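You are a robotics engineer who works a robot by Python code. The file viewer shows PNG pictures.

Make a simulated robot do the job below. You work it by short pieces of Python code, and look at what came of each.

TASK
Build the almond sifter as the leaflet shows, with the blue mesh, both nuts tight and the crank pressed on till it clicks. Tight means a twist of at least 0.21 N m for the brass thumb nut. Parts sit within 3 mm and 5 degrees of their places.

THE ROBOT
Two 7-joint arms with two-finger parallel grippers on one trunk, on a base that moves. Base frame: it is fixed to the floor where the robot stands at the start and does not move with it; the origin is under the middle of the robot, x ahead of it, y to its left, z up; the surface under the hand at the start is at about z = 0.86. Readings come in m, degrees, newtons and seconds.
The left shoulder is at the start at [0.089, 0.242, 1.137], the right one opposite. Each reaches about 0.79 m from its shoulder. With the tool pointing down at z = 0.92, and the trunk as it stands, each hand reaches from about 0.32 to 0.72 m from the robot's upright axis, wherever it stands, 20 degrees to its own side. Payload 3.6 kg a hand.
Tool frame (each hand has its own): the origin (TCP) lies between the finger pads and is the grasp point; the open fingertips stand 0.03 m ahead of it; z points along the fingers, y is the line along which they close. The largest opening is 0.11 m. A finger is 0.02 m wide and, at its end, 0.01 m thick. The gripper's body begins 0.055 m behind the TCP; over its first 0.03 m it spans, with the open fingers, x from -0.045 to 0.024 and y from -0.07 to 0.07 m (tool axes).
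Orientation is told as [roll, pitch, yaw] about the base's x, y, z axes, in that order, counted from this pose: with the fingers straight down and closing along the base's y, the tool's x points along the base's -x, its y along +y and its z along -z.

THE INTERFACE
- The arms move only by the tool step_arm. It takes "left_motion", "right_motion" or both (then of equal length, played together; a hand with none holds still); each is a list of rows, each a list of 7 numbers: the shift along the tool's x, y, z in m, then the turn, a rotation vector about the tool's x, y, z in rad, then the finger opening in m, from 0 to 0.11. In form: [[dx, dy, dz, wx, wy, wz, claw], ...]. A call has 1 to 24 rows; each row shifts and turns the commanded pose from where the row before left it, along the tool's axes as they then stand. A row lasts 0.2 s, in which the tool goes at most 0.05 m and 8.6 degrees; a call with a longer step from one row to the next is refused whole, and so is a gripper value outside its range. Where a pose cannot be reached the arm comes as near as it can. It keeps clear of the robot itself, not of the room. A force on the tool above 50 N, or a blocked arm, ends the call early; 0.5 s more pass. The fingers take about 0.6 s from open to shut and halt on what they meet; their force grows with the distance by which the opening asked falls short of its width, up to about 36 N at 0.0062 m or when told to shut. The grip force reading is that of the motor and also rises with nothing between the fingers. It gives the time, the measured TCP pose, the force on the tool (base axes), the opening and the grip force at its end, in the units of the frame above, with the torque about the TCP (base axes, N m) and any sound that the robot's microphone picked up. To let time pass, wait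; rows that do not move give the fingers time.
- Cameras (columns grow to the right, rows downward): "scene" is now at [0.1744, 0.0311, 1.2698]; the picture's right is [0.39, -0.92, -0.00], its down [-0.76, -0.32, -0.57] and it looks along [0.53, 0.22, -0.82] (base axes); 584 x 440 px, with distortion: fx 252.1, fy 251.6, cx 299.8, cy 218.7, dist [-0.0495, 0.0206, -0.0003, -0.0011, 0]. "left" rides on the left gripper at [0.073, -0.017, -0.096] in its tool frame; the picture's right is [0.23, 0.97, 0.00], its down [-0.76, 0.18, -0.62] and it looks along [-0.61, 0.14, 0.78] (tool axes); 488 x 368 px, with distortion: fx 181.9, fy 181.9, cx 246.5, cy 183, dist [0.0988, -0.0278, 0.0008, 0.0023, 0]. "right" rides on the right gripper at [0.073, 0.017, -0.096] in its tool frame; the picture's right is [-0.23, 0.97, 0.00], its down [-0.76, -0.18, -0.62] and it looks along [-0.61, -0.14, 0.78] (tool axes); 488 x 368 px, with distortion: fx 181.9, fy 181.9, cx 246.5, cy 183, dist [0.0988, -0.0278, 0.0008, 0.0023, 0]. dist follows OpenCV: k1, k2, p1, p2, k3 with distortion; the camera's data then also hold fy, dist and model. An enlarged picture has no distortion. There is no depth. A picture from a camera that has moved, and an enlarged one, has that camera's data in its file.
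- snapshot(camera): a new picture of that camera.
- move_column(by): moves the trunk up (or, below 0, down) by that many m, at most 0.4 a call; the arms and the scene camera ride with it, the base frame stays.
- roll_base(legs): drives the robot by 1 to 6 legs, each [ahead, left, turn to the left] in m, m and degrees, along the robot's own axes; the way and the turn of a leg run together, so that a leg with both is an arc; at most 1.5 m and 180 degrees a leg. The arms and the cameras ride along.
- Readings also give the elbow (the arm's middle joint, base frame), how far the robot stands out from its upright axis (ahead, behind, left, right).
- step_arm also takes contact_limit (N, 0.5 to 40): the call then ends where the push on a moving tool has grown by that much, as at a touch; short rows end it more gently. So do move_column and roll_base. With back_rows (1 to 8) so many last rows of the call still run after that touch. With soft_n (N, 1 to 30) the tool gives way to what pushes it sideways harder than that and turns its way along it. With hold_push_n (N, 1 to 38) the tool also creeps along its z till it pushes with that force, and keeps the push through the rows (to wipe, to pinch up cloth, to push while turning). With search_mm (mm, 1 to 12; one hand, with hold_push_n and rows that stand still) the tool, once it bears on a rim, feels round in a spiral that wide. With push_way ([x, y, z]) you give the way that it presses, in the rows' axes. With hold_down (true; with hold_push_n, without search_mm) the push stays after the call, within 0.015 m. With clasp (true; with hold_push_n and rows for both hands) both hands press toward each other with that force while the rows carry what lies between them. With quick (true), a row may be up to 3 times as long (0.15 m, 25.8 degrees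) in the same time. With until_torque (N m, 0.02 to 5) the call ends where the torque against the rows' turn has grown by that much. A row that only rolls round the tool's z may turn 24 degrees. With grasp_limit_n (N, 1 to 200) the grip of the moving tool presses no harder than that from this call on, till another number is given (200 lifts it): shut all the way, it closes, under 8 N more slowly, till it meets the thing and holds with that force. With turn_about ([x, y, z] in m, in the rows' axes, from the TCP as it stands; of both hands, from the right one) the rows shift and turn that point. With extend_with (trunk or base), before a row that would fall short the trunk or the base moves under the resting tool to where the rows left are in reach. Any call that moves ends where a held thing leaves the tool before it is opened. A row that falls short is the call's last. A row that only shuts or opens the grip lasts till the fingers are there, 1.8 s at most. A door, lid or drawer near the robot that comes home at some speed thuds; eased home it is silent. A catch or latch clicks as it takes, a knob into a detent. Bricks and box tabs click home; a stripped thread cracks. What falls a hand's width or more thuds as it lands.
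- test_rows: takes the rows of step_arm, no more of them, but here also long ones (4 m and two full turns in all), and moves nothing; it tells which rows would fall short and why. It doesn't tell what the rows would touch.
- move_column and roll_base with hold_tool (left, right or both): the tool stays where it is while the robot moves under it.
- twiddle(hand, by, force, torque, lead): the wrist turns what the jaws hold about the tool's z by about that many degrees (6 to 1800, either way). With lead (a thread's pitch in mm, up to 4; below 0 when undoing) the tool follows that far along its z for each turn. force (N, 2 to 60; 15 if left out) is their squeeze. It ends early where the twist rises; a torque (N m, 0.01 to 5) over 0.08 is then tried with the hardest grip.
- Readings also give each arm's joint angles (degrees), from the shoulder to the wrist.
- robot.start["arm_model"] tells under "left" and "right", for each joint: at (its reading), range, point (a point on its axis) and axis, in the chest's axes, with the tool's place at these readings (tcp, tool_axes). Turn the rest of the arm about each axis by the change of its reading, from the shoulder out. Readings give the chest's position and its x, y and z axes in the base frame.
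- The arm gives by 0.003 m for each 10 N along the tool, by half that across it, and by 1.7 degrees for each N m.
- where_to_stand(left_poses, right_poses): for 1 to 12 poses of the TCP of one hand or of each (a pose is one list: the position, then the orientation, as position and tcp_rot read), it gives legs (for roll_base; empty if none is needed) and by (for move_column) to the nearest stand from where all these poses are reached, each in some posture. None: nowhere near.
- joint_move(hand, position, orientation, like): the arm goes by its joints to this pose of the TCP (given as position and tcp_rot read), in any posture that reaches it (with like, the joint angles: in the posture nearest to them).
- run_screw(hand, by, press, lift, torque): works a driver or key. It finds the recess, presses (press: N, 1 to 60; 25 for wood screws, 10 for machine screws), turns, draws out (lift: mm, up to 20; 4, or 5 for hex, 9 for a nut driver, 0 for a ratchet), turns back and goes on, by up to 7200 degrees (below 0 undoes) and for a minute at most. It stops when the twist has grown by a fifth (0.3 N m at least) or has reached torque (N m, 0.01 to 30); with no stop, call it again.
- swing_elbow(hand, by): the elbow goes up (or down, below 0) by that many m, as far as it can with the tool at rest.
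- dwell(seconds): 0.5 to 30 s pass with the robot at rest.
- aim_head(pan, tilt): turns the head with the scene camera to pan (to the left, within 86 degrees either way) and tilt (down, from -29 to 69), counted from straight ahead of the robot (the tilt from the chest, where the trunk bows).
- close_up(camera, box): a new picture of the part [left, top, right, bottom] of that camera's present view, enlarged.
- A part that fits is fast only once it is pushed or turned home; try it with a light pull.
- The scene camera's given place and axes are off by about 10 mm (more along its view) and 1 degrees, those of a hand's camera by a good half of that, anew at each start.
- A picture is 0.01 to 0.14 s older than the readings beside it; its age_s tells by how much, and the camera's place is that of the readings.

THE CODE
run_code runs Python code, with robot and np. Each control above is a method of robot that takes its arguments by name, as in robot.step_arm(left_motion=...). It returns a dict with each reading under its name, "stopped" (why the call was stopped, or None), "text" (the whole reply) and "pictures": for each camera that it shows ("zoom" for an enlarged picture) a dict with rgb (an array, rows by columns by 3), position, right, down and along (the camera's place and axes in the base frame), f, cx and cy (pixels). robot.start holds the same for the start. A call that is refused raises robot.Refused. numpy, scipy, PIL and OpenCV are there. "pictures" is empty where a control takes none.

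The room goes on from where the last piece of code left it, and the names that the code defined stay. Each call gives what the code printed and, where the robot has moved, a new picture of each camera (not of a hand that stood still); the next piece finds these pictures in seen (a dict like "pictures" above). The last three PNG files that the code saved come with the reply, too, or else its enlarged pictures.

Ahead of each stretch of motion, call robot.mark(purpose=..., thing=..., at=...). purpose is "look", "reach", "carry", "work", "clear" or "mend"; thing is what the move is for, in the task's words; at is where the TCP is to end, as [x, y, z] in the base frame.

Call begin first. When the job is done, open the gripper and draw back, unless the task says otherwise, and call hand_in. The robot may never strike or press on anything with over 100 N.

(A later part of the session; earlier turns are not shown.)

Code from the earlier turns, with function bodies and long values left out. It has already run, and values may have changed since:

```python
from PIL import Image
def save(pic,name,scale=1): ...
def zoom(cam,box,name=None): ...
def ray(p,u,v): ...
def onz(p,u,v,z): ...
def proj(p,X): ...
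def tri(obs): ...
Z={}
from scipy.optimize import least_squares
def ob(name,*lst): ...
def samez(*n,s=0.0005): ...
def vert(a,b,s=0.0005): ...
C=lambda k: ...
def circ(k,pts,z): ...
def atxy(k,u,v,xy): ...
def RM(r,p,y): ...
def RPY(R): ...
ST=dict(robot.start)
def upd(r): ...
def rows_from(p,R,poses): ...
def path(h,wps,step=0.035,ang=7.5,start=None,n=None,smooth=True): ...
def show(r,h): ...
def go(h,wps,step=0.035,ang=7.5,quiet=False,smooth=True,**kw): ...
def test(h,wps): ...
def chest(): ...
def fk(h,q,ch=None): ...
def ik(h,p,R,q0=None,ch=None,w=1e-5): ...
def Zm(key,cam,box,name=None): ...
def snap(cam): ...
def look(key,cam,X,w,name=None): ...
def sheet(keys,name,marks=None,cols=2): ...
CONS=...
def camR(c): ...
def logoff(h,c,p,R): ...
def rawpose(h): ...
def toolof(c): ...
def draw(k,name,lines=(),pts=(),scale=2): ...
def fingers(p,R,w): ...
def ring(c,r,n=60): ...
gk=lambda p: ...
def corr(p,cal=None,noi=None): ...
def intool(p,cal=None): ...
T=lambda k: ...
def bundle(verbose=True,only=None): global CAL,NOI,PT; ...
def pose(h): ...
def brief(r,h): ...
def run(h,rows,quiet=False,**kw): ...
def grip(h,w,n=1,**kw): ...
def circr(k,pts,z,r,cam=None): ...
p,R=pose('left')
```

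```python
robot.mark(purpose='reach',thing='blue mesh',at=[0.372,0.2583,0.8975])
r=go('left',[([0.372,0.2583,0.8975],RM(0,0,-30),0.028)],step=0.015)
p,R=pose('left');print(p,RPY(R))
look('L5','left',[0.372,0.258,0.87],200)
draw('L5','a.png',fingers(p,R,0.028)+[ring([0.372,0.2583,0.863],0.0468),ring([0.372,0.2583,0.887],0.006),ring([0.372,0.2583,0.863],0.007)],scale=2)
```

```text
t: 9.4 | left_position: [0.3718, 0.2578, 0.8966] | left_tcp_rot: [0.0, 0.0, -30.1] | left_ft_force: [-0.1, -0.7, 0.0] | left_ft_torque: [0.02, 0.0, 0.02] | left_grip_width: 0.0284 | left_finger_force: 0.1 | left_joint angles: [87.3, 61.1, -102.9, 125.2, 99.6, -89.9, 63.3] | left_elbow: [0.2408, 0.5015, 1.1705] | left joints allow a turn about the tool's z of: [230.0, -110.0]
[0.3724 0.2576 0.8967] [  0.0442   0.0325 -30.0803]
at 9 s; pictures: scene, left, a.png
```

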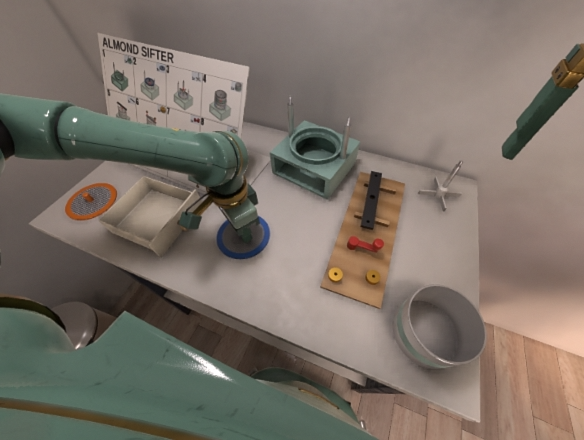

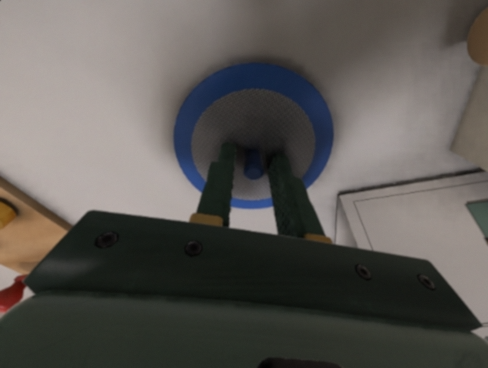

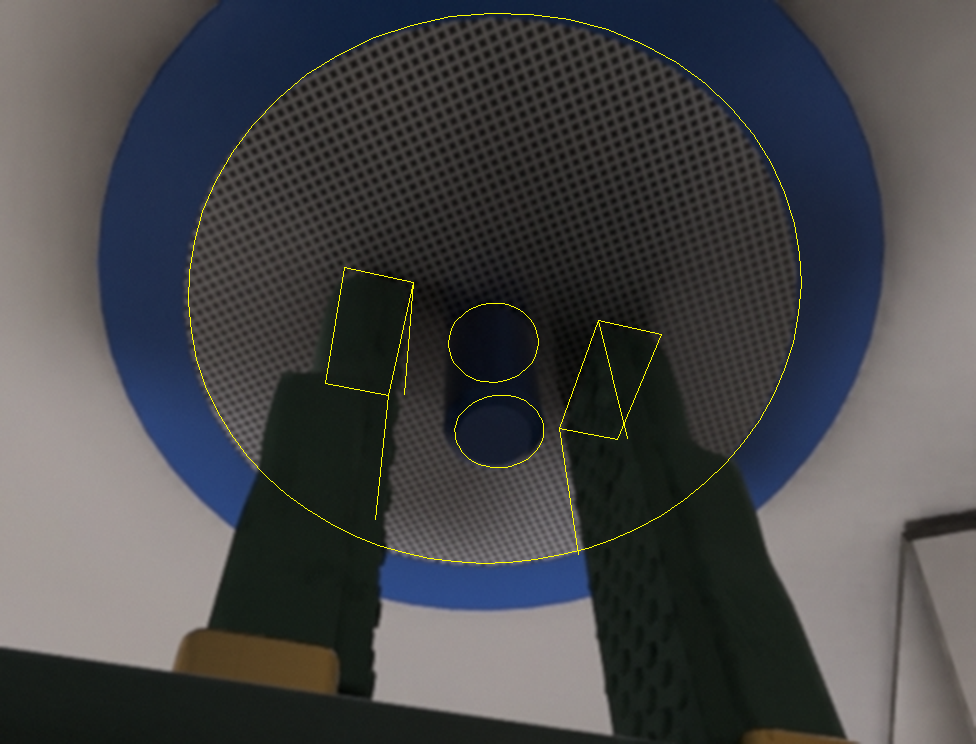

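```python
grip('left',0.0,grasp_limit_n=14)
p,R=pose('left');print(p,RPY(R))
look('L6','left',[0.372,0.258,0.87],220,'a.png')
print(snap('right')['position'],ST['right_position'])
```

```text
t: 10.9 | left_position: [0.3715, 0.258, 0.897] | left_tcp_rot: [0.2, 0.0, -30.0] | left_ft_force: [0.0, 0.8, 0.2] | left_mean force: [0.17, -0.12, 0.21] | left_ft_torque: [0.02, 0.07, -0.04] | left_grip_width: 0.013 | left_finger_force: 10.5 | left_joint angles: [87.3, 61.2, -102.9, 125.4, 99.4, -90.0, 63.6] | left_elbow: [0.2408, 0.5015, 1.1705] | left joints allow a turn about the tool's z of: [230.0, -110.0]
[0.3716 0.2583 0.8962] [  0.2241  -0.024  -30.027 ]
[ 0.3518 -0.1379  1.2991] [0.4243, -0.1552, 1.2022]
at 11 s; pictures: scene, left, a.png
```

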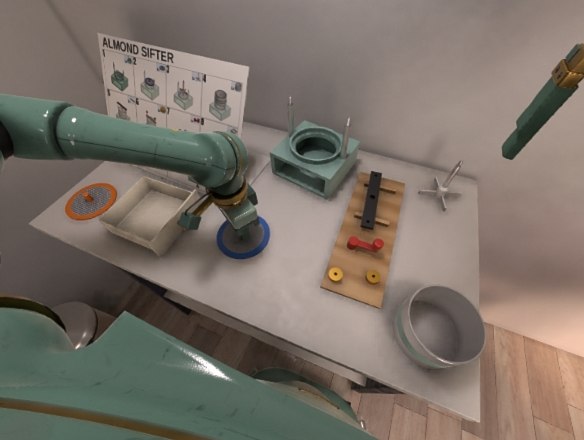

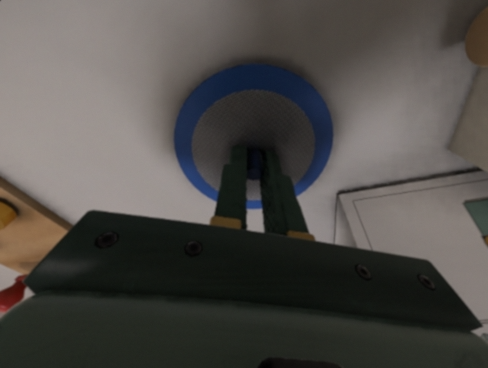

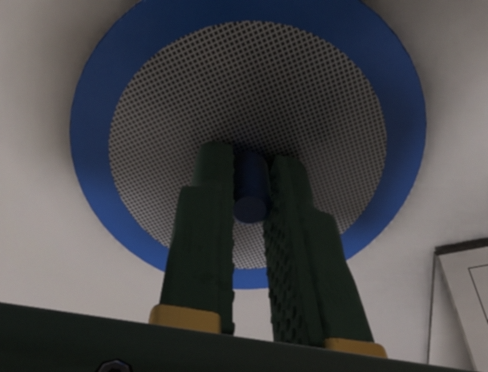

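```python
wp=[([0.385,0.254,0.96],None,None),([0.45,0.225,1.005],RM(0,0,-50),None),([0.56,0.199,1.005],RM(0,0,-70),None)]
test('left',[([0.45,0.225,1.005],RM(0,0,-50)),([0.56,0.199,1.005],RM(0,0,-70)),([0.633,0.186,1.0],RM(0,0,-70)),([0.633,0.186,0.96],RM(0,0,-70)),([0.647,0.26,1.10],RM(0,0,-70)),([0.633,0.186,1.15],RM(0,0,-70))])
robot.mark(purpose='carry',thing='blue mesh',at=[0.633,0.186,0.972])
r=go('left',wp,step=0.03)
p,R=pose('left');print(p,RPY(R))
look('L7','left',[0.62,0.19,0.95],260,'a.png')
look('L7m','left',p+R@[0,0,0.033],260,'b.png')
```

```text
every row is in reach
t: 13.5 | left_position: [0.5588, 0.1978, 1.003] | left_tcp_rot: [0.0, 0.2, -69.8] | left_ft_force: [0.2, -0.7, 0.0] | left_ft_torque: [0.02, 0.03, -0.03] | left_grip_width: 0.0128 | left_finger_force: 14.5 | left_joint angles: [95.7, 33.4, -89.5, 80.8, 123.5, -108.9, 12.5] | left_elbow: [0.3437, 0.389, 1.1959] | left joints allow a turn about the tool's z of: [210.0, -190.0]
[0.5592 0.198  1.0034] [ -0.0187   0.223  -69.8296]
at 13 s; pictures: scene, left, a.png, b.png
```

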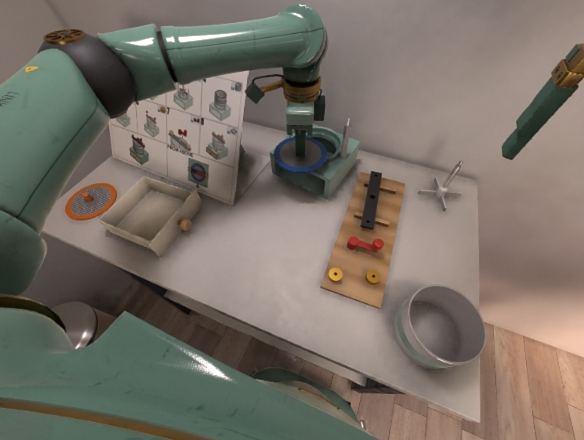

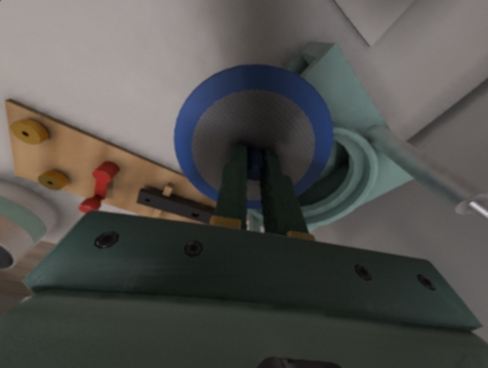

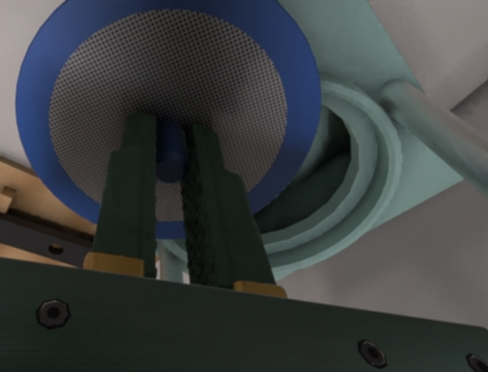

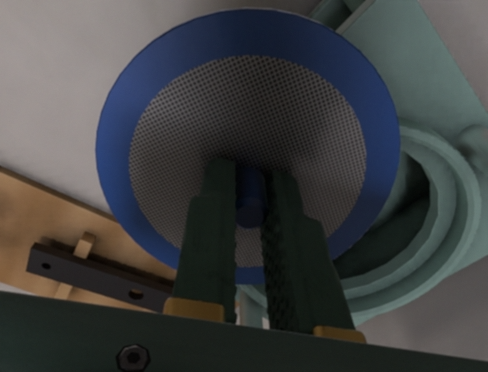

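```python
Zm('L7a','left',[285,20,425,126]);Zm('L7b','left',[368,140,488,230]);Zm('L7c','left',[0,92,140,198]);Zm('L7d','left',[120,160,230,243])
def grid(keys,name):
    W=Image.new('RGB',(600*len(keys),445))
    for i,k in enumerate(keys): W.paste(Image.fromarray(Z[k]['rgb']),(600*i,0))
    W.save(name)
grid(['L7a','L7b'],'a.png');grid(['L7c','L7d'],'b.png')
look('S7','scene',[0.57,0.19,0.97],100,'c.png')
```

```text
at 13 s; pictures: a.png, b.png, c.png
```

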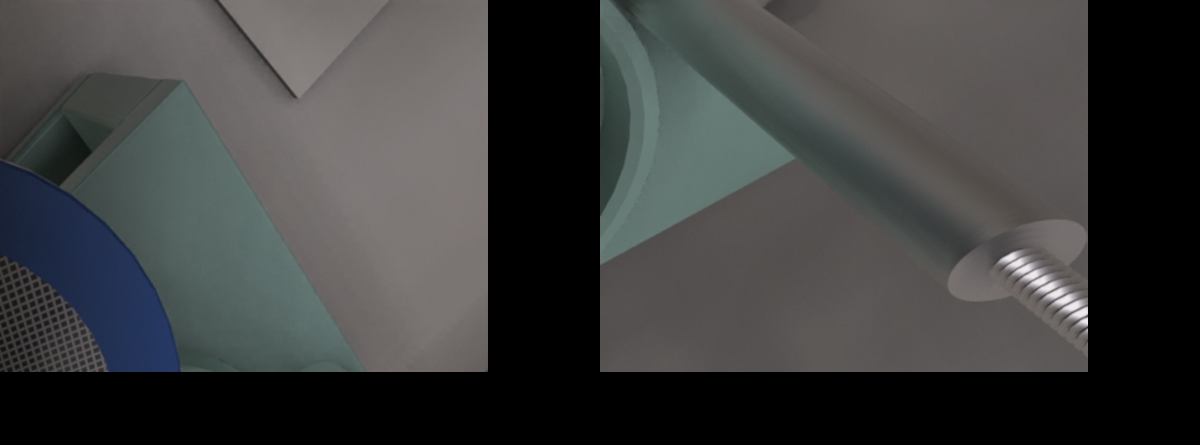

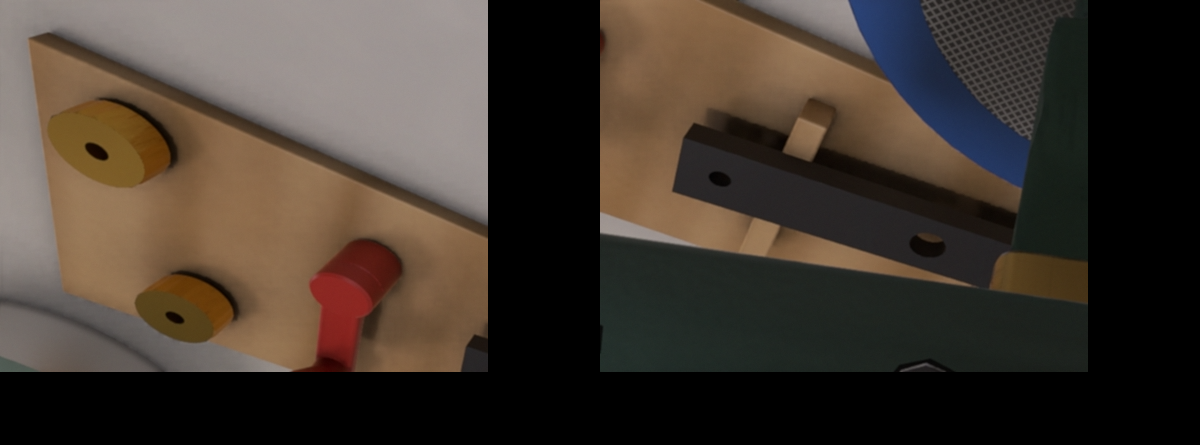

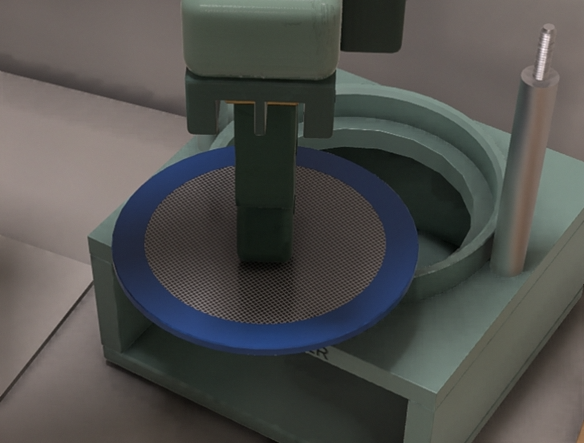

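```python
from scipy.ndimage import map_coordinates,gaussian_filter
def edges(k,cam,X,win=5,thr=3,sig=1.0):
    im=gaussian_filter(Z[k]['rgb'].astype(float),(sig,sig,0)); uv=proj(cam,X); t=np.gradient(uv,axis=0); t/=np.linalg.norm(t,axis=1)[:,None]; n=np.c_[t[:,1],-t[:,0]]
    s=np.arange(-win,win+.01,.25); out=[];H,W=im.shape[:2]
    for a,b in zip(uv,n):
        if not(win<a[0]<W-win-1 and win<a[1]<H-win-1): continue
        q=a+s[:,None]*b; f=lambda q:np.stack([map_coordinates(im[...,c],[q[:,1],q[:,0]],order=1) for c in range(3)],1)
        g=np.linalg.norm(f(q+b*.75)-f(q-b*.75),axis=1)/1.5; i=g.argmax()
        if g[i]>thr and 0<i<len(s)-1: out.append(q[i])
    return np.array(out).reshape(-1,2)
def arc(c,r,a0=0,a1=360,n=90): a=np.radians(np.linspace(a0,a1,n)); return np.array(c)+np.c_[r*np.cos(a),r*np.sin(a),0*a]
def onzs(cam,uv,z):
    d=np.outer((uv[:,0]-cam['cx'])/cam['f'],cam['right'])+np.outer((uv[:,1]-cam['cy'])/cam['f'],cam['down'])+cam['along']
    return cam['position']+d*((z-cam['position'][2])/d[:,2])[:,None]
def fitc(views,c,r,free='xyr',win=6,thr=3,F=None):
    F=F or C; x=np.r_[c,r]; idx=['xyzr'.index(f) for f in free]; views=[(v,0,360) if isinstance(v,str) else v for v in views]
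    for w in (win,max(3,win/2),2.5):
        E=[(F(k),edges(k,F(k),arc(x[:3],x[3],a0,a1),w,thr)) for k,a0,a1 in views]
        def f(y):
            xx=x.copy();xx[idx]=y
            return np.concatenate([np.linalg.norm(onzs(cm,e,xx[2])[:,:2]-xx[:2],axis=1)-xx[3] for cm,e in E])*1000
        s=least_squares(f,x[idx],loss='cauchy',f_scale=0.25,x_scale=0.001); x[idx]=s.x
    return x,[len(e) for _,e in E],round(float(np.median(abs(s.fun))),2)
ob('FLtop',('L7a',185.5,81));ob('FLbot',('L7a',88,73));ob('postLsh',('L7b',417.5,260.5))
ob('nutL',('L7c',96.5,151));ob('nutR',('L7c',175,317.5));ob('boardNL',('L7c',29,39));ob('hub',('L7c',341,295))
ob('barhole1',('L7d',119.5,178.5));ob('barhole2',('L7d',327.5,245),('S_board',307,93))
ob('barc1',('L7d',84,137),('S_board',273,175));ob('barc2',('L7d',72,191),('S_board',311,181))
ob('postRsh',('S7',540,76));ob('postRtip',('S7',549,28));ob('FLtop',('S7',87,237));ob('FRtop',('S7',437,392))
CONS+=[samez('barhole1','barhole2','barc1','barc2'),lambda P:[(P['FRbot'][2]-0.860)/0.003]]
bundle()
p,R=pose('left')
m=fitc(['L7m'],[0,0,0.034],0.0468,'xyz',F=T);print('mesh in tool',m,p+R@m[0][:3])
print(fitc(['L7m'],m[0][:3],0.0595,'xyr',F=T))
print('both',fitc(['L7m','S7'],p+R@m[0][:3],0.0468,'xyzr'))
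print('S7 only',fitc(['S7'],p+R@m[0][:3],0.0468,'xyr'))
c0=(PT['postLsh']+PT['postRsh'])/2;print(c0)
x=fitc([('L7',-50,110),'S2_base','L_base','R_base'],[c0[0],c0[1],0.947],0.065,'xyzr',win=4,thr=1.5);print(x);x=x[0]
y=fitc([('L7',-50,110),'S2_base','L_base','R_base'],x[:3],0.061,'r',win=3,thr=1.5);print(y)
draw('L7','a.png',[ring(x[:3],x[3]),ring(x[:3],y[0][3])]);draw('S2_base','b.png',[ring(x[:3],x[3]),ring(x[:3],y[0][3]),ring([x[0],x[1],0.936],0.061)])
```

```text
cost 53.91903946113628
scene [ 0.02 -0.25 -0.03] [ 6.6 -5.7 -2.4] +- [0.13 0.15 0.17] [1.4 1.3 1.7]
left [0.2  0.25 0.16] [-5.1 -1.5  5.6] +- [0.12 0.15 0.17] [0.5 0.5 1.2]
right [ 0.49 -0.11 -0.16] [-0.8  0.9 -2.5] +- [0.19 0.18 0.18] [1.6 1.9 1.7]
nutL [0.3551 0.0379 0.8798] +- [0.8 0.8 1.3] {}
nutR [ 0.3792 -0.0319  0.8797] +- [0.9 0.9 1.4] {}
hub [0.4362 0.026  0.8872] +- [0.8 0.8 1.4] {'L_board': [-2.6, 1.7]}
barhole1 [0.4975 0.0101 0.8852] +- [0.9 0.9 1.3] {}
FRtop [0.5409 0.1179 0.9323] +- [0.9 0.7 1.3] {}
FLtop [0.5707 0.2848 0.9322] +- [1.  0.8 1.3] {}
FRbot [0.5412 0.1181 0.8603] +- [0.9 0.8 1.4] {}
FLbot [0.571  0.2842 0.8599] +- [1.  0.8 1.4] {}
BRtop [0.6976 0.09   0.9323] +- [1.5 1.1 1.4] {}
BLtop [0.7274 0.257  0.9327] +- [1.5 1.2 1.4] {}
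postRtip [0.6203 0.1141 1.043 ] +- [1.3 0.9 1.3] {}
postRsh [0.6205 0.1143 1.023 ] +- [1.2 0.9 1.3] {}
agtip [ 0.6697 -0.1392  0.9711] +- [1.6 1.5 1.4] {}
bl1 [ 0.6544 -0.089   0.8696] +- [1.6 1.4 1.6] {}
bl2 [ 0.7205 -0.1229  0.8696] +- [1.9 1.6 1.7] {}
bl3 [ 0.6862 -0.189   0.8697] +- [1.8 1.7 1.6] {}
bl4 [ 0.6202 -0.1551  0.8695] +- [1.6 1.5 1.6] {'L_ag': [0.0, -2.3]}
meshknob [0.2984 0.224  0.8841] +- [0.8 0.8 1.4] {}
drFtop [0.4116 0.3984 0.9122] +- [1.2 1.3 1.5] {}
drFbot [0.413  0.3989 0.8591] +- [1.3 1.3 1.7] {}
drBtop [0.3995 0.5415 0.9119] +- [1.7 3.3 2.6] {}
drknob [0.3351 0.3716 0.8871] +- [1.1 1.8 2.2] {'S_drawer': [2.3, 0.4]}
tabFR [ 0.7633 -0.2322  0.859 ] +- [2.8 2.1 2. ] {}
boardFR [ 0.6686 -0.051   0.8638] +- [1.6 1.4 1.4] {}
boardFL [0.6638 0.0687 0.8638] +- [1.6 1.2 1.5] {}
boardNL [0.326  0.0574 0.8638] +- [0.8 0.8 1.4] {}
postLtip [0.6475 0.26   1.0429] +- [1.5 1.  1.3] {}
postLsh [0.6474 0.2601 1.0231] +- [1.5 0.9 1.3] {}
leafTR [0.5857 0.3155 1.1218] +- [7.9 5.4 4. ] {}
barhole2 [0.5709 0.0178 0.8852] +- [1.  1.1 1.4] {}
barc1 [0.4821 0.0225 0.8848] +- [0.9 0.9 1.4] {}
barc2 [ 0.4852 -0.0046  0.8854] +- [0.9 1.  1.4] {}
[[-0.2, -0.3], [-0.3, 0.6], [0.3, -0.0], [-0.6, 0.7]]
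mesh in tool (array([-0.0001, -0.    ,  0.0347,  0.0468]), [71], 0.1) [0.5591 0.1981 0.9688]
(array([ 0.0002, -0.    ,  0.0347,  0.0593]), [73], 0.08)
both (array([0.5594, 0.1983, 0.9678, 0.0468]), [72, 82], 0.13)
S7 only (array([0.5583, 0.1978, 0.9688, 0.0467]), [82], 0.13)
[0.634  0.1872 1.0231]
(array([0.6338, 0.1872, 0.9472, 0.0656]), [82, 81, 87, 77], 0.3)
(array([0.6338, 0.1872, 0.9472, 0.0617]), [31, 47, 40, 60], 0.61)
at 13 s; pictures: a.png, b.png
```

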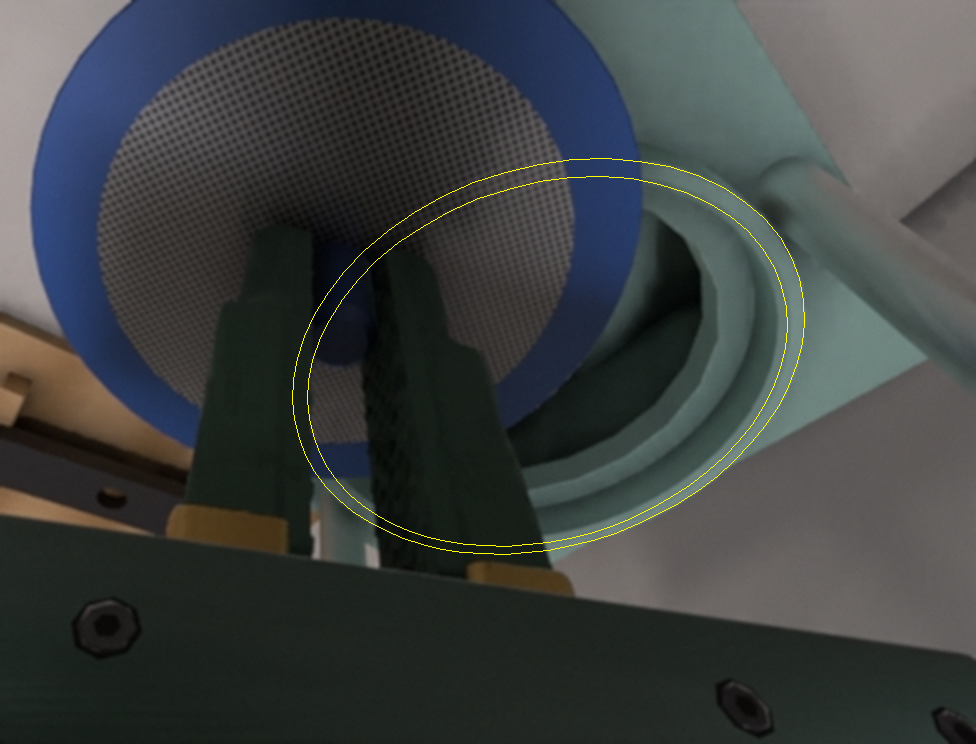

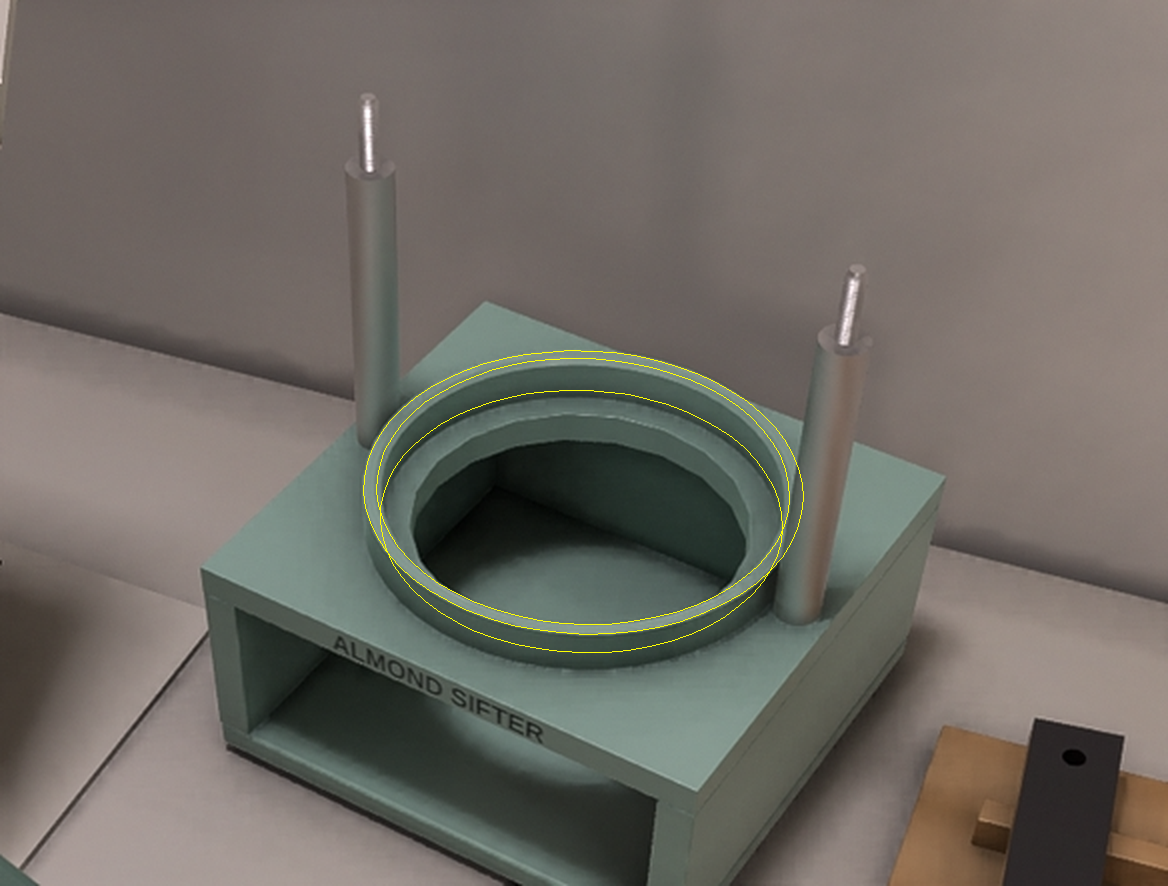

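```python
r=go('left',[([0.625,0.1888,1.003],RM(0,0,-72),None),([0.634,0.1872,0.990],RM(0,0,-72),None)],step=0.018)
p,R=pose('left');print(p,RPY(R))
look('L8','left',p+R@[0,0,0.04],290); look('S8','scene',[0.634,0.187,0.96],95)
m=fitc(['L8'],[0,0,0.0347],0.0468,'xyz',F=T);print('mesh in tool',m,p+R@m[0][:3])
x=fitc(['L8','S8'],p+R@m[0][:3],0.0468,'xyzr');print(x)
for k in ('L8','S8'): print(k,fitc([k],x[0][:3],0.0468,'xy'),fitc([k],[0.6338,0.1872,0.9465],0.0656,'xy',win=4,thr=1.5))
pts=[PT[n] for n in ('FLtop','FRtop','BLtop','BRtop','postLsh','postRsh')]
draw('L8','a.png',[ring([0.6338,0.1872,0.9465],0.0656)],pts);draw('S8','b.png',[ring([0.6338,0.1872,0.9465],0.0656)],pts)
```

```text
t: 15.6 | left_position: [0.6367, 0.1883, 0.9919] | left_tcp_rot: [0.1, -0.4, -72.1] | left_ft_force: [-0.1, 0.4, -1.4] | left_ft_torque: [0.01, -0.03, 0.0] | left_grip_width: 0.0128 | left_finger_force: 14.1 | left_joint angles: [93.3, 18.1, -85.4, 49.0, 120.0, -108.8, -6.4] | left_elbow: [0.3721, 0.3105, 1.1867] | left joints allow a turn about the tool's z of: [170.0, -190.0]
[0.636  0.1878 0.9919] [  0.1592  -0.4377 -72.0251]
mesh in tool (array([-0.    , -0.0001,  0.0346,  0.0468]), [71], 0.12) [0.6361 0.1875 0.9573]
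(array([0.6349, 0.1877, 0.9576, 0.0467]), [72, 82], 0.29)
L8 (array([0.6354, 0.1871, 0.9576, 0.0468]), [72], 0.15) (array([0.6329, 0.1866, 0.9465, 0.0656]), [43], 0.29)
S8 (array([0.6346, 0.1878, 0.9576, 0.0468]), [82], 0.15) (array([0.634 , 0.1875, 0.9465, 0.0656]), [58], 0.15)
at 16 s; pictures: scene, left, a.png, b.png
```

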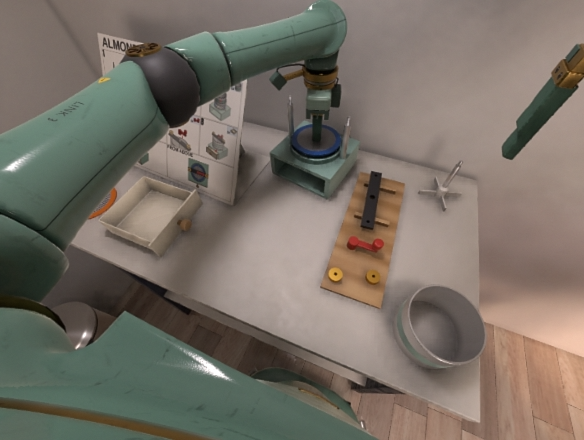

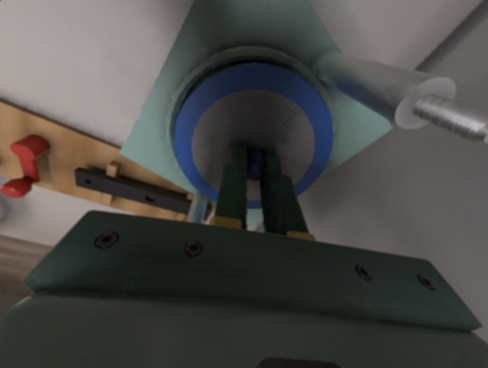

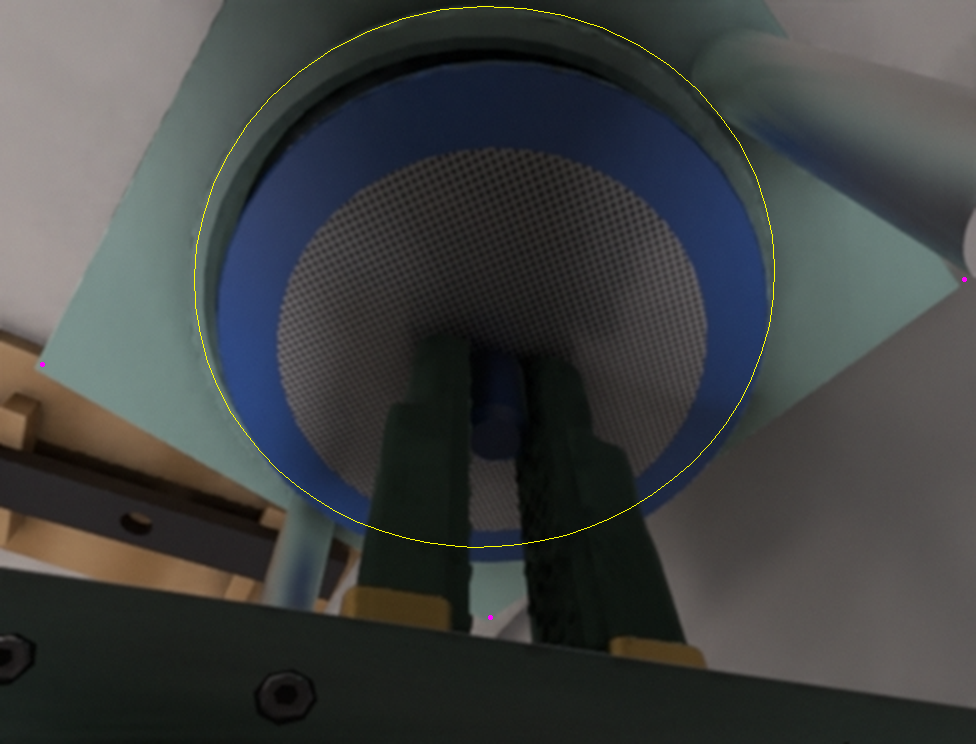

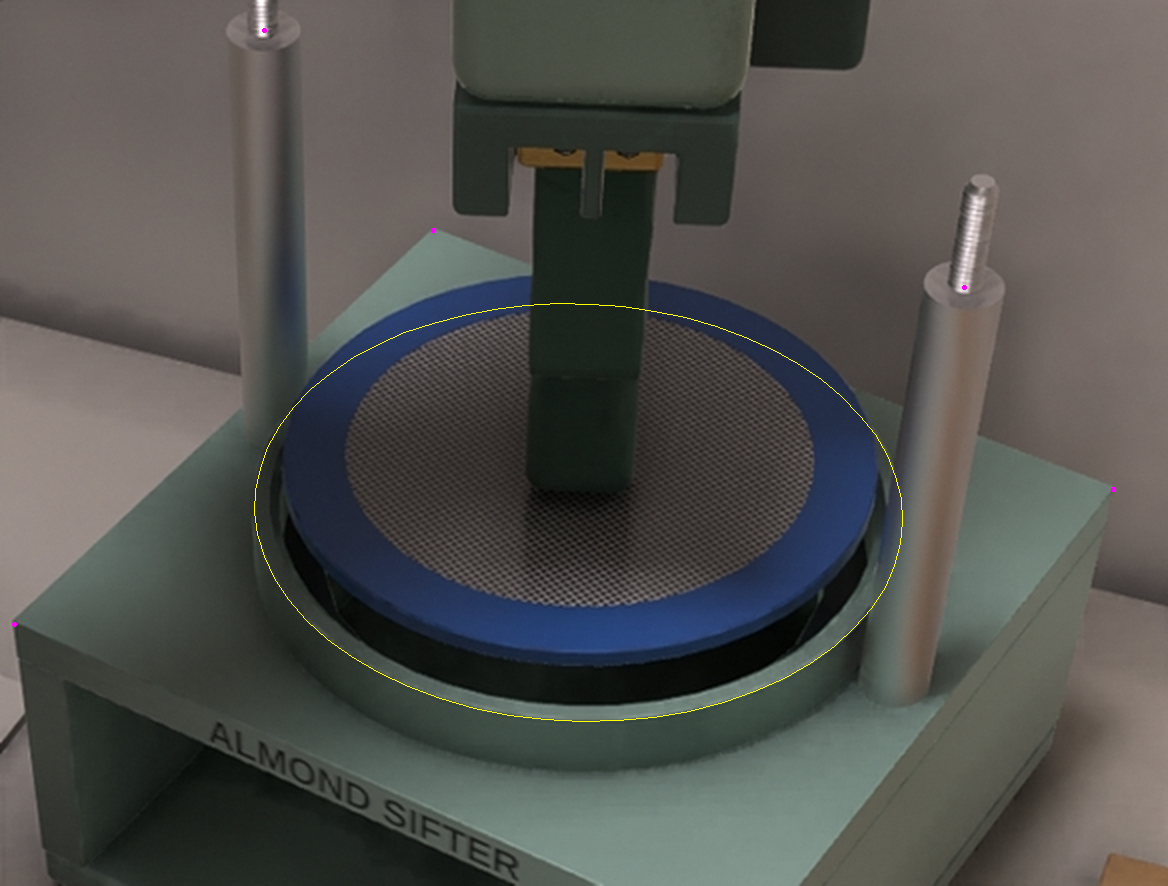

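```python
p,R=pose('left')
xy=p[:2]+[-0.0021,-0.0007]
r=go('left',[([*xy,0.986],RM(0.05,-0.1,-72),None),([*xy,0.967],None,None)],step=0.004,contact_limit=4)
p,R=pose('left');print(p,RPY(R))
look('L9','left',p+R@[0,0,0.04],290,'a.png'); look('S9','scene',[0.634,0.187,0.96],95,'b.png')
print(fitc(['L9'],[0,0,0.0347],0.0468,'xyz',F=T))
```

```text
t: 17.8 | left_position: [0.6341, 0.1875, 0.9722] | left_tcp_rot: [0.0, 0.1, -72.0] | left_ft_force: [0.0, -0.5, -0.9] | left_ft_torque: [-0.02, 0.02, 0.01] | left_grip_width: 0.0128 | left_finger_force: 14.0 | left_joint angles: [91.5, 17.4, -87.1, 47.8, 118.4, -105.6, -8.2] | left_elbow: [0.3702, 0.3049, 1.1794] | left joints allow a turn about the tool's z of: [170.0, -190.0] | stopped in row 8 (left hand): the force on the tool changed by as much as was asked; the commanded pose now lies on the row's line, as far along as the tool got
[0.6339 0.1874 0.9726] [  0.0552   0.0734 -72.0321]
(array([ 0.    , -0.0001,  0.0345,  0.0468]), [74], 0.12)
at 18 s; pictures: scene, left, a.png, b.png
```

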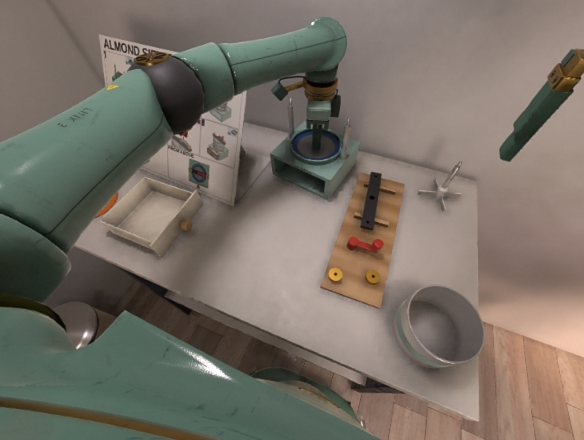

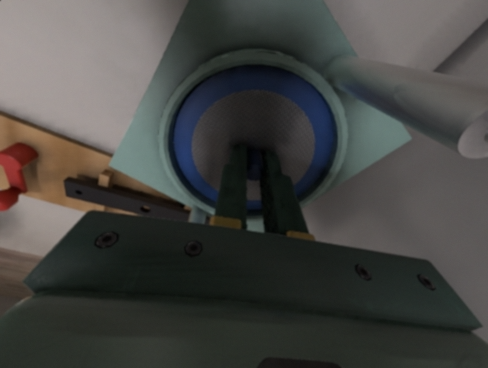

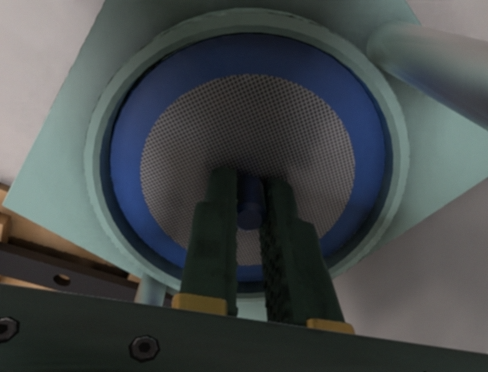

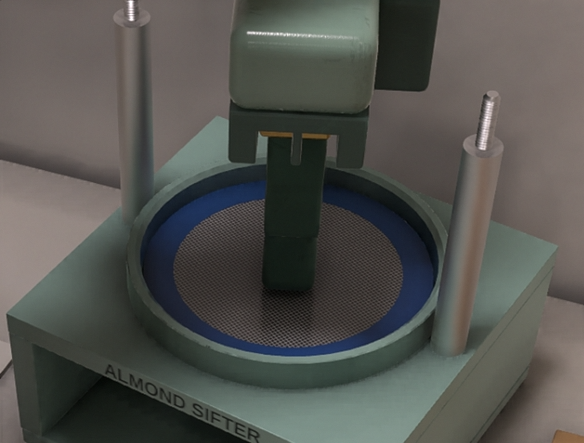

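```python
print(ST['chest position'],ST['trunk travel left (down, up)'],ST['right_position'])
h=fitc([('L7',-60,50),('S2_base',-70,110),'L_base',('R_base',-40,140),('S_base',-70,110)],[0.6338,0.1872,0.933],0.050,'zr',win=5,thr=1.5);print(h)
print(fitc(['L9','S9'],[0.6339,0.1874,0.938],0.0468,'xyz'))
print(fitc(['L9','S9'],[0.6338,0.1872,0.9465],0.0656,'xyzr',win=4,thr=1.5))
print(fitc(['L9','S9'],[0.6338,0.1872,0.9465],0.0612,'xyzr',win=4,thr=1.5))
draw('S2_base','a.png',[ring(h[0][:3],h[0][3]),ring(h[0][:3],0.061)])
look('S9b','scene',[0.60,0.26,1.06],60,'b.png')
look('R9','right',[0.634,0.187,1.0],110,'c.png')
```

```text
[0.0457, 0.0017, 1.2107] [-0.325, 0.439] [0.4244, -0.1552, 1.2022]
(array([0.6338, 0.1872, 0.9334, 0.0513]), [78, 90, 82, 71, 76], 0.44)
(array([0.6336, 0.1874, 0.9381, 0.0468]), [73, 83], 0.17)
(array([0.633 , 0.1871, 0.9475, 0.0658]), [67, 67], 0.22)
(array([0.6329, 0.1871, 0.9461, 0.0602]), [75, 86], 0.15)
at 18 s; pictures: a.png, b.png, c.png
```

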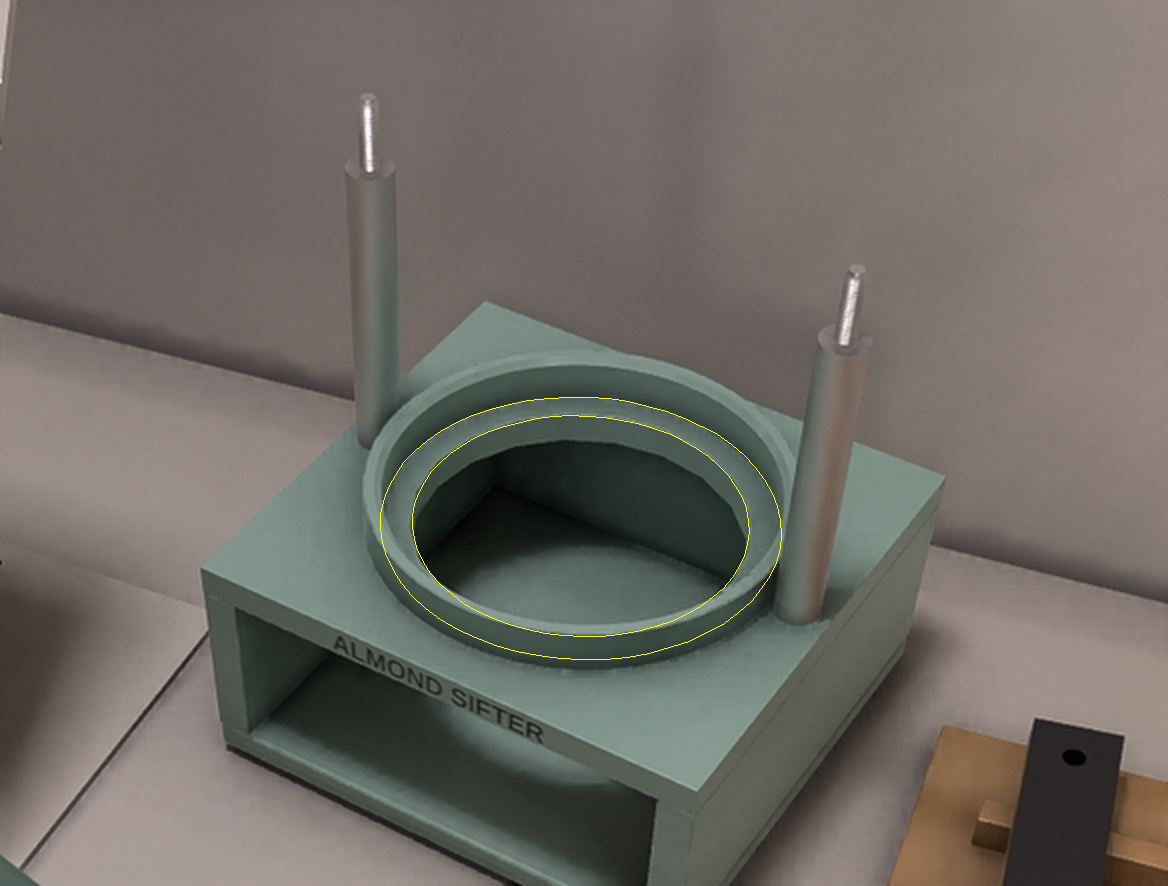

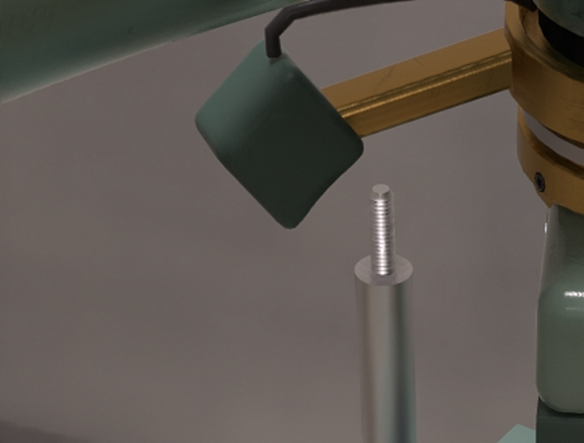

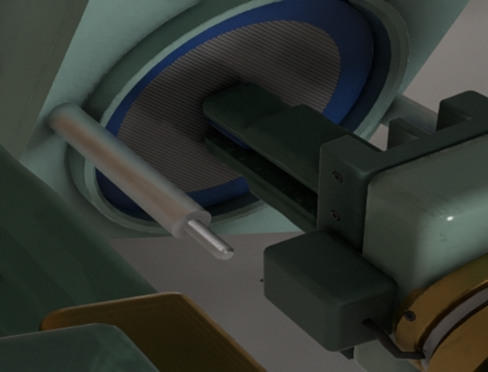

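```python
robot.mark(purpose='clear',thing='blue mesh',at=[0.43,0.29,1.07])
grip('left',0.03,quiet=True)
r=go('left',[([0.634,0.1874,1.02],None,None),([0.53,0.205,1.06],RM(0,0,-60),None),([0.43,0.29,1.07],RM(0,-12,-45),0.04)],step=0.03)
p,R=pose('left');print(p,RPY(R))
look('L10','left',[0.634,0.187,0.96],130,'a.png'); look('S10','scene',[0.634,0.187,0.96],95,'b.png')
ag=PT['agtip'].copy()
for y0,y1 in ((50,22),(38,10),(-40,22),(-32,30)):
    A=RM(0,-45,y0);B=RM(0,-45,y1)
    g0=np.array([ag[0],ag[1],0.94])-0.016*A[:,2]; g1=np.array([0.6335,0.1872,1.018])-0.016*B[:,2]
    print(y0,y1); test('right',[(g0-0.06*A[:,2],A),(g0,A),(g0+[0,0,0.05],A),(g1+[-0.1,0.018,0.035],B),(g1+[0,0,0.035],B),(g1,B)])
    q=None
    for pp,RR in ((g0-0.06*A[:,2],A),(g0,A),(g1+[-0.1,0.018,0.035],B),(g1,B)):
        q,e=ik('right',pp,RR,q); print('  ',q.round(0),round(e,4),fk('right',q)[2][3])
```

```text
t: 21.0 | left_position: [0.4296, 0.2906, 1.0728] | left_tcp_rot: [0.0, -11.8, -44.9] | left_ft_force: [-0.5, 0.1, -1.6] | left_ft_torque: [-0.02, -0.02, -0.01] | left_grip_width: 0.0393 | left_finger_force: 0.1 | left_joint angles: [103.2, 69.7, -87.0, 120.8, 126.6, -102.0, 38.1] | left_elbow: [0.2002, 0.5252, 1.225] | left joints allow a turn about the tool's z of: [250.0, -140.0]
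[0.4299 0.2912 1.073 ] [  0.0314 -11.8257 -44.9752]
50 22
right hand would fall short: row 1, 2, 3, 4 (row 1: joint 7 at its end (1 is at the shoulder); short by 0.09 m and 20.0 degrees; another posture of the arm reaches the last pose; with extend_with the robot looks for a place from which the rows are in reach)
   [ 116.   36. -137.   91.  -90.   11. -172.] 0.0297 [ 0.3206 -0.4086  1.2737]
   [ 107.   29. -133.   80.  -90.    9. -172.] 0.0303 [ 0.3468 -0.3734  1.2366]
   [ 121.  -20. -119.   74. -123.   58. -108.] 0.0 [ 0.3304 -0.108   1.3093]
   [ 106.  -22. -119.   47. -116.   50. -130.] 0.0 [ 0.3446 -0.1017  1.2355]
38 10
right hand would fall short: row 3, 5, 6 (row 3: joint 7 at its end (1 is at the shoulder); short by 0.013 m and 0.0 degrees; the last pose is in reach with the trunk moved by -0.15 m; with extend_with the robot looks for a place from which the rows are in reach)
   [ 100.   44. -108.   91. -109.   34. -172.] 0.0 [ 0.3099 -0.435   1.2093]
   [ 104.   30. -125.   77.  -91.   18. -172.] 0.0004 [ 0.3466 -0.3761  1.2225]
   [ 114.  -23. -111.   68. -135.   78. -110.] 0.0 [ 0.333  -0.0931  1.2762]
   [  91.  -23.  -90.   42. -156.   74. -135.] 0.0045 [ 0.3389 -0.0913  1.179 ]
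-40 22
every row is in reach
   [ 101.    7. -112.   73. -156.  104. -100.] 0.0 [ 0.3777 -0.2506  1.2172]
   [  94.    7. -111.   62. -157.   94. -101.] 0.0 [ 0.3767 -0.2497  1.1815]
   [ 103.  -15.  -98.   74. -149.   80. -125.] 0.0 [ 0.3583 -0.1338  1.2342]
   [  94.  -18.  -96.   47. -142.   64. -140.] 0.0 [ 0.3516 -0.1153  1.1909]
-32 30
every row is in reach
   [ 100.   12. -109.   81. -160.  100. -102.] 0.0 [ 0.3753 -0.2806  1.2145]
   [  94.   12. -109.   69. -160.   91. -103.] 0.0 [ 0.3746 -0.2755  1.1792]
   [ 101.  -11.  -96.   77. -147.   74. -131.] 0.0 [ 0.3651 -0.1527  1.2257]
   [  93.  -15.  -93.   50. -139.   59. -149.] 0.0 [ 0.3582 -0.1327  1.1856]
at 21 s; pictures: scene, left, a.png, b.png
```

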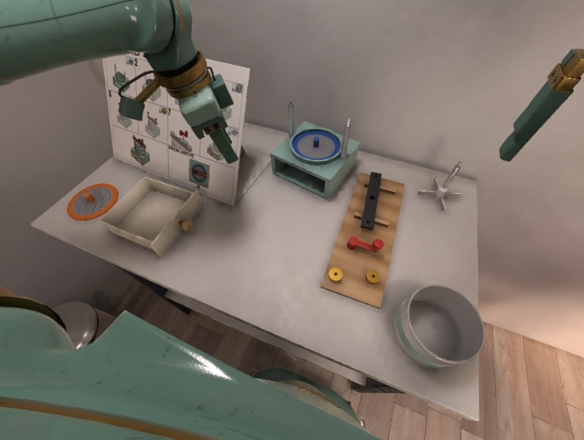

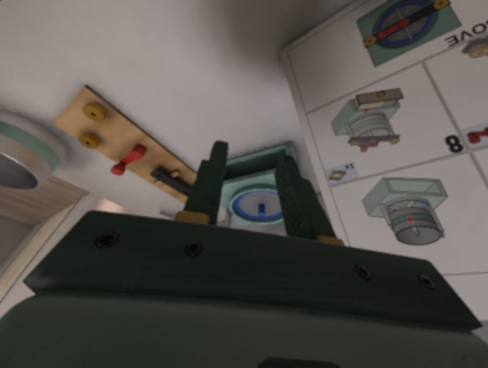

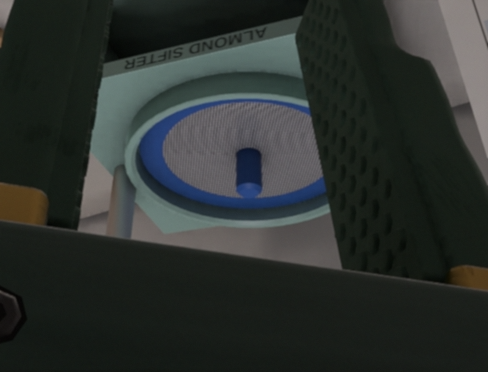

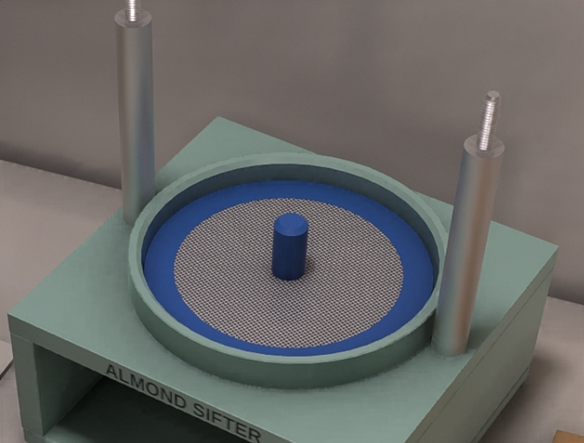

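```python
print('mesh',fitc([('L10',150,360),'S10'],[0.6336,0.1874,0.9375],0.0468,'xyz'))
print('peg top',tri([(C('L10'),248.5,190.5),(C('S10'),291,222)]))
A=RM(0,-45,-36); g0=np.array([ag[0],ag[1],0.940])-0.014*A[:,2]
robot.mark(purpose='reach',thing='agitator',at=g0.round(4).tolist())
r=go('right',[(g0-0.11*A[:,2]+[-0.01,-0.01,0.01],A,0.04),(g0-0.05*A[:,2],A,0.04)],step=0.035)
p,R=pose('right');print(p,RPY(R))
look('R11','right',[ag[0],ag[1],0.915],230); look('R11f','right',p+R@[0,0,0.025],110)
draw('R11','a.png',[],[PT[n] for n in('agtip','bl1','bl2','bl3','bl4')]);draw('R11f','b.png',fingers(p,R,0.04))
look('S11','scene',[ag[0],ag[1],0.93],90); draw('S11','c.png',fingers(p,R,0.04),[PT[n] for n in('agtip','bl1','bl2','bl3','bl4')])
```

```text
mesh (array([0.6345, 0.1876, 0.9376, 0.0468]), [80, 90], 0.26)
peg top (array([0.6349, 0.1877, 0.9603]), array([0.077, 0.077]))
t: 24.3 | right_position: [0.6336, -0.1132, 0.9862] | right_tcp_rot: [-0.2, -44.9, -36.1] | right_ft_force: [-0.1, -0.1, 0.7] | right_ft_torque: [-0.01, -0.02, -0.02] | right_grip_width: 0.0398 | right_finger_force: 0.2 | right_joint angles: [105.4, 6.8, -120.3, 74.9, -146.6, 92.9, -93.9] | right_elbow: [0.3772, -0.2522, 1.2379] | right joints allow a turn about the tool's z of: [270.0, -90.0]
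[ 0.634  -0.1128  0.9868] [ -0.3296 -44.8919 -35.8881]
at 24 s; pictures: scene, right, a.png, b.png, c.png
```

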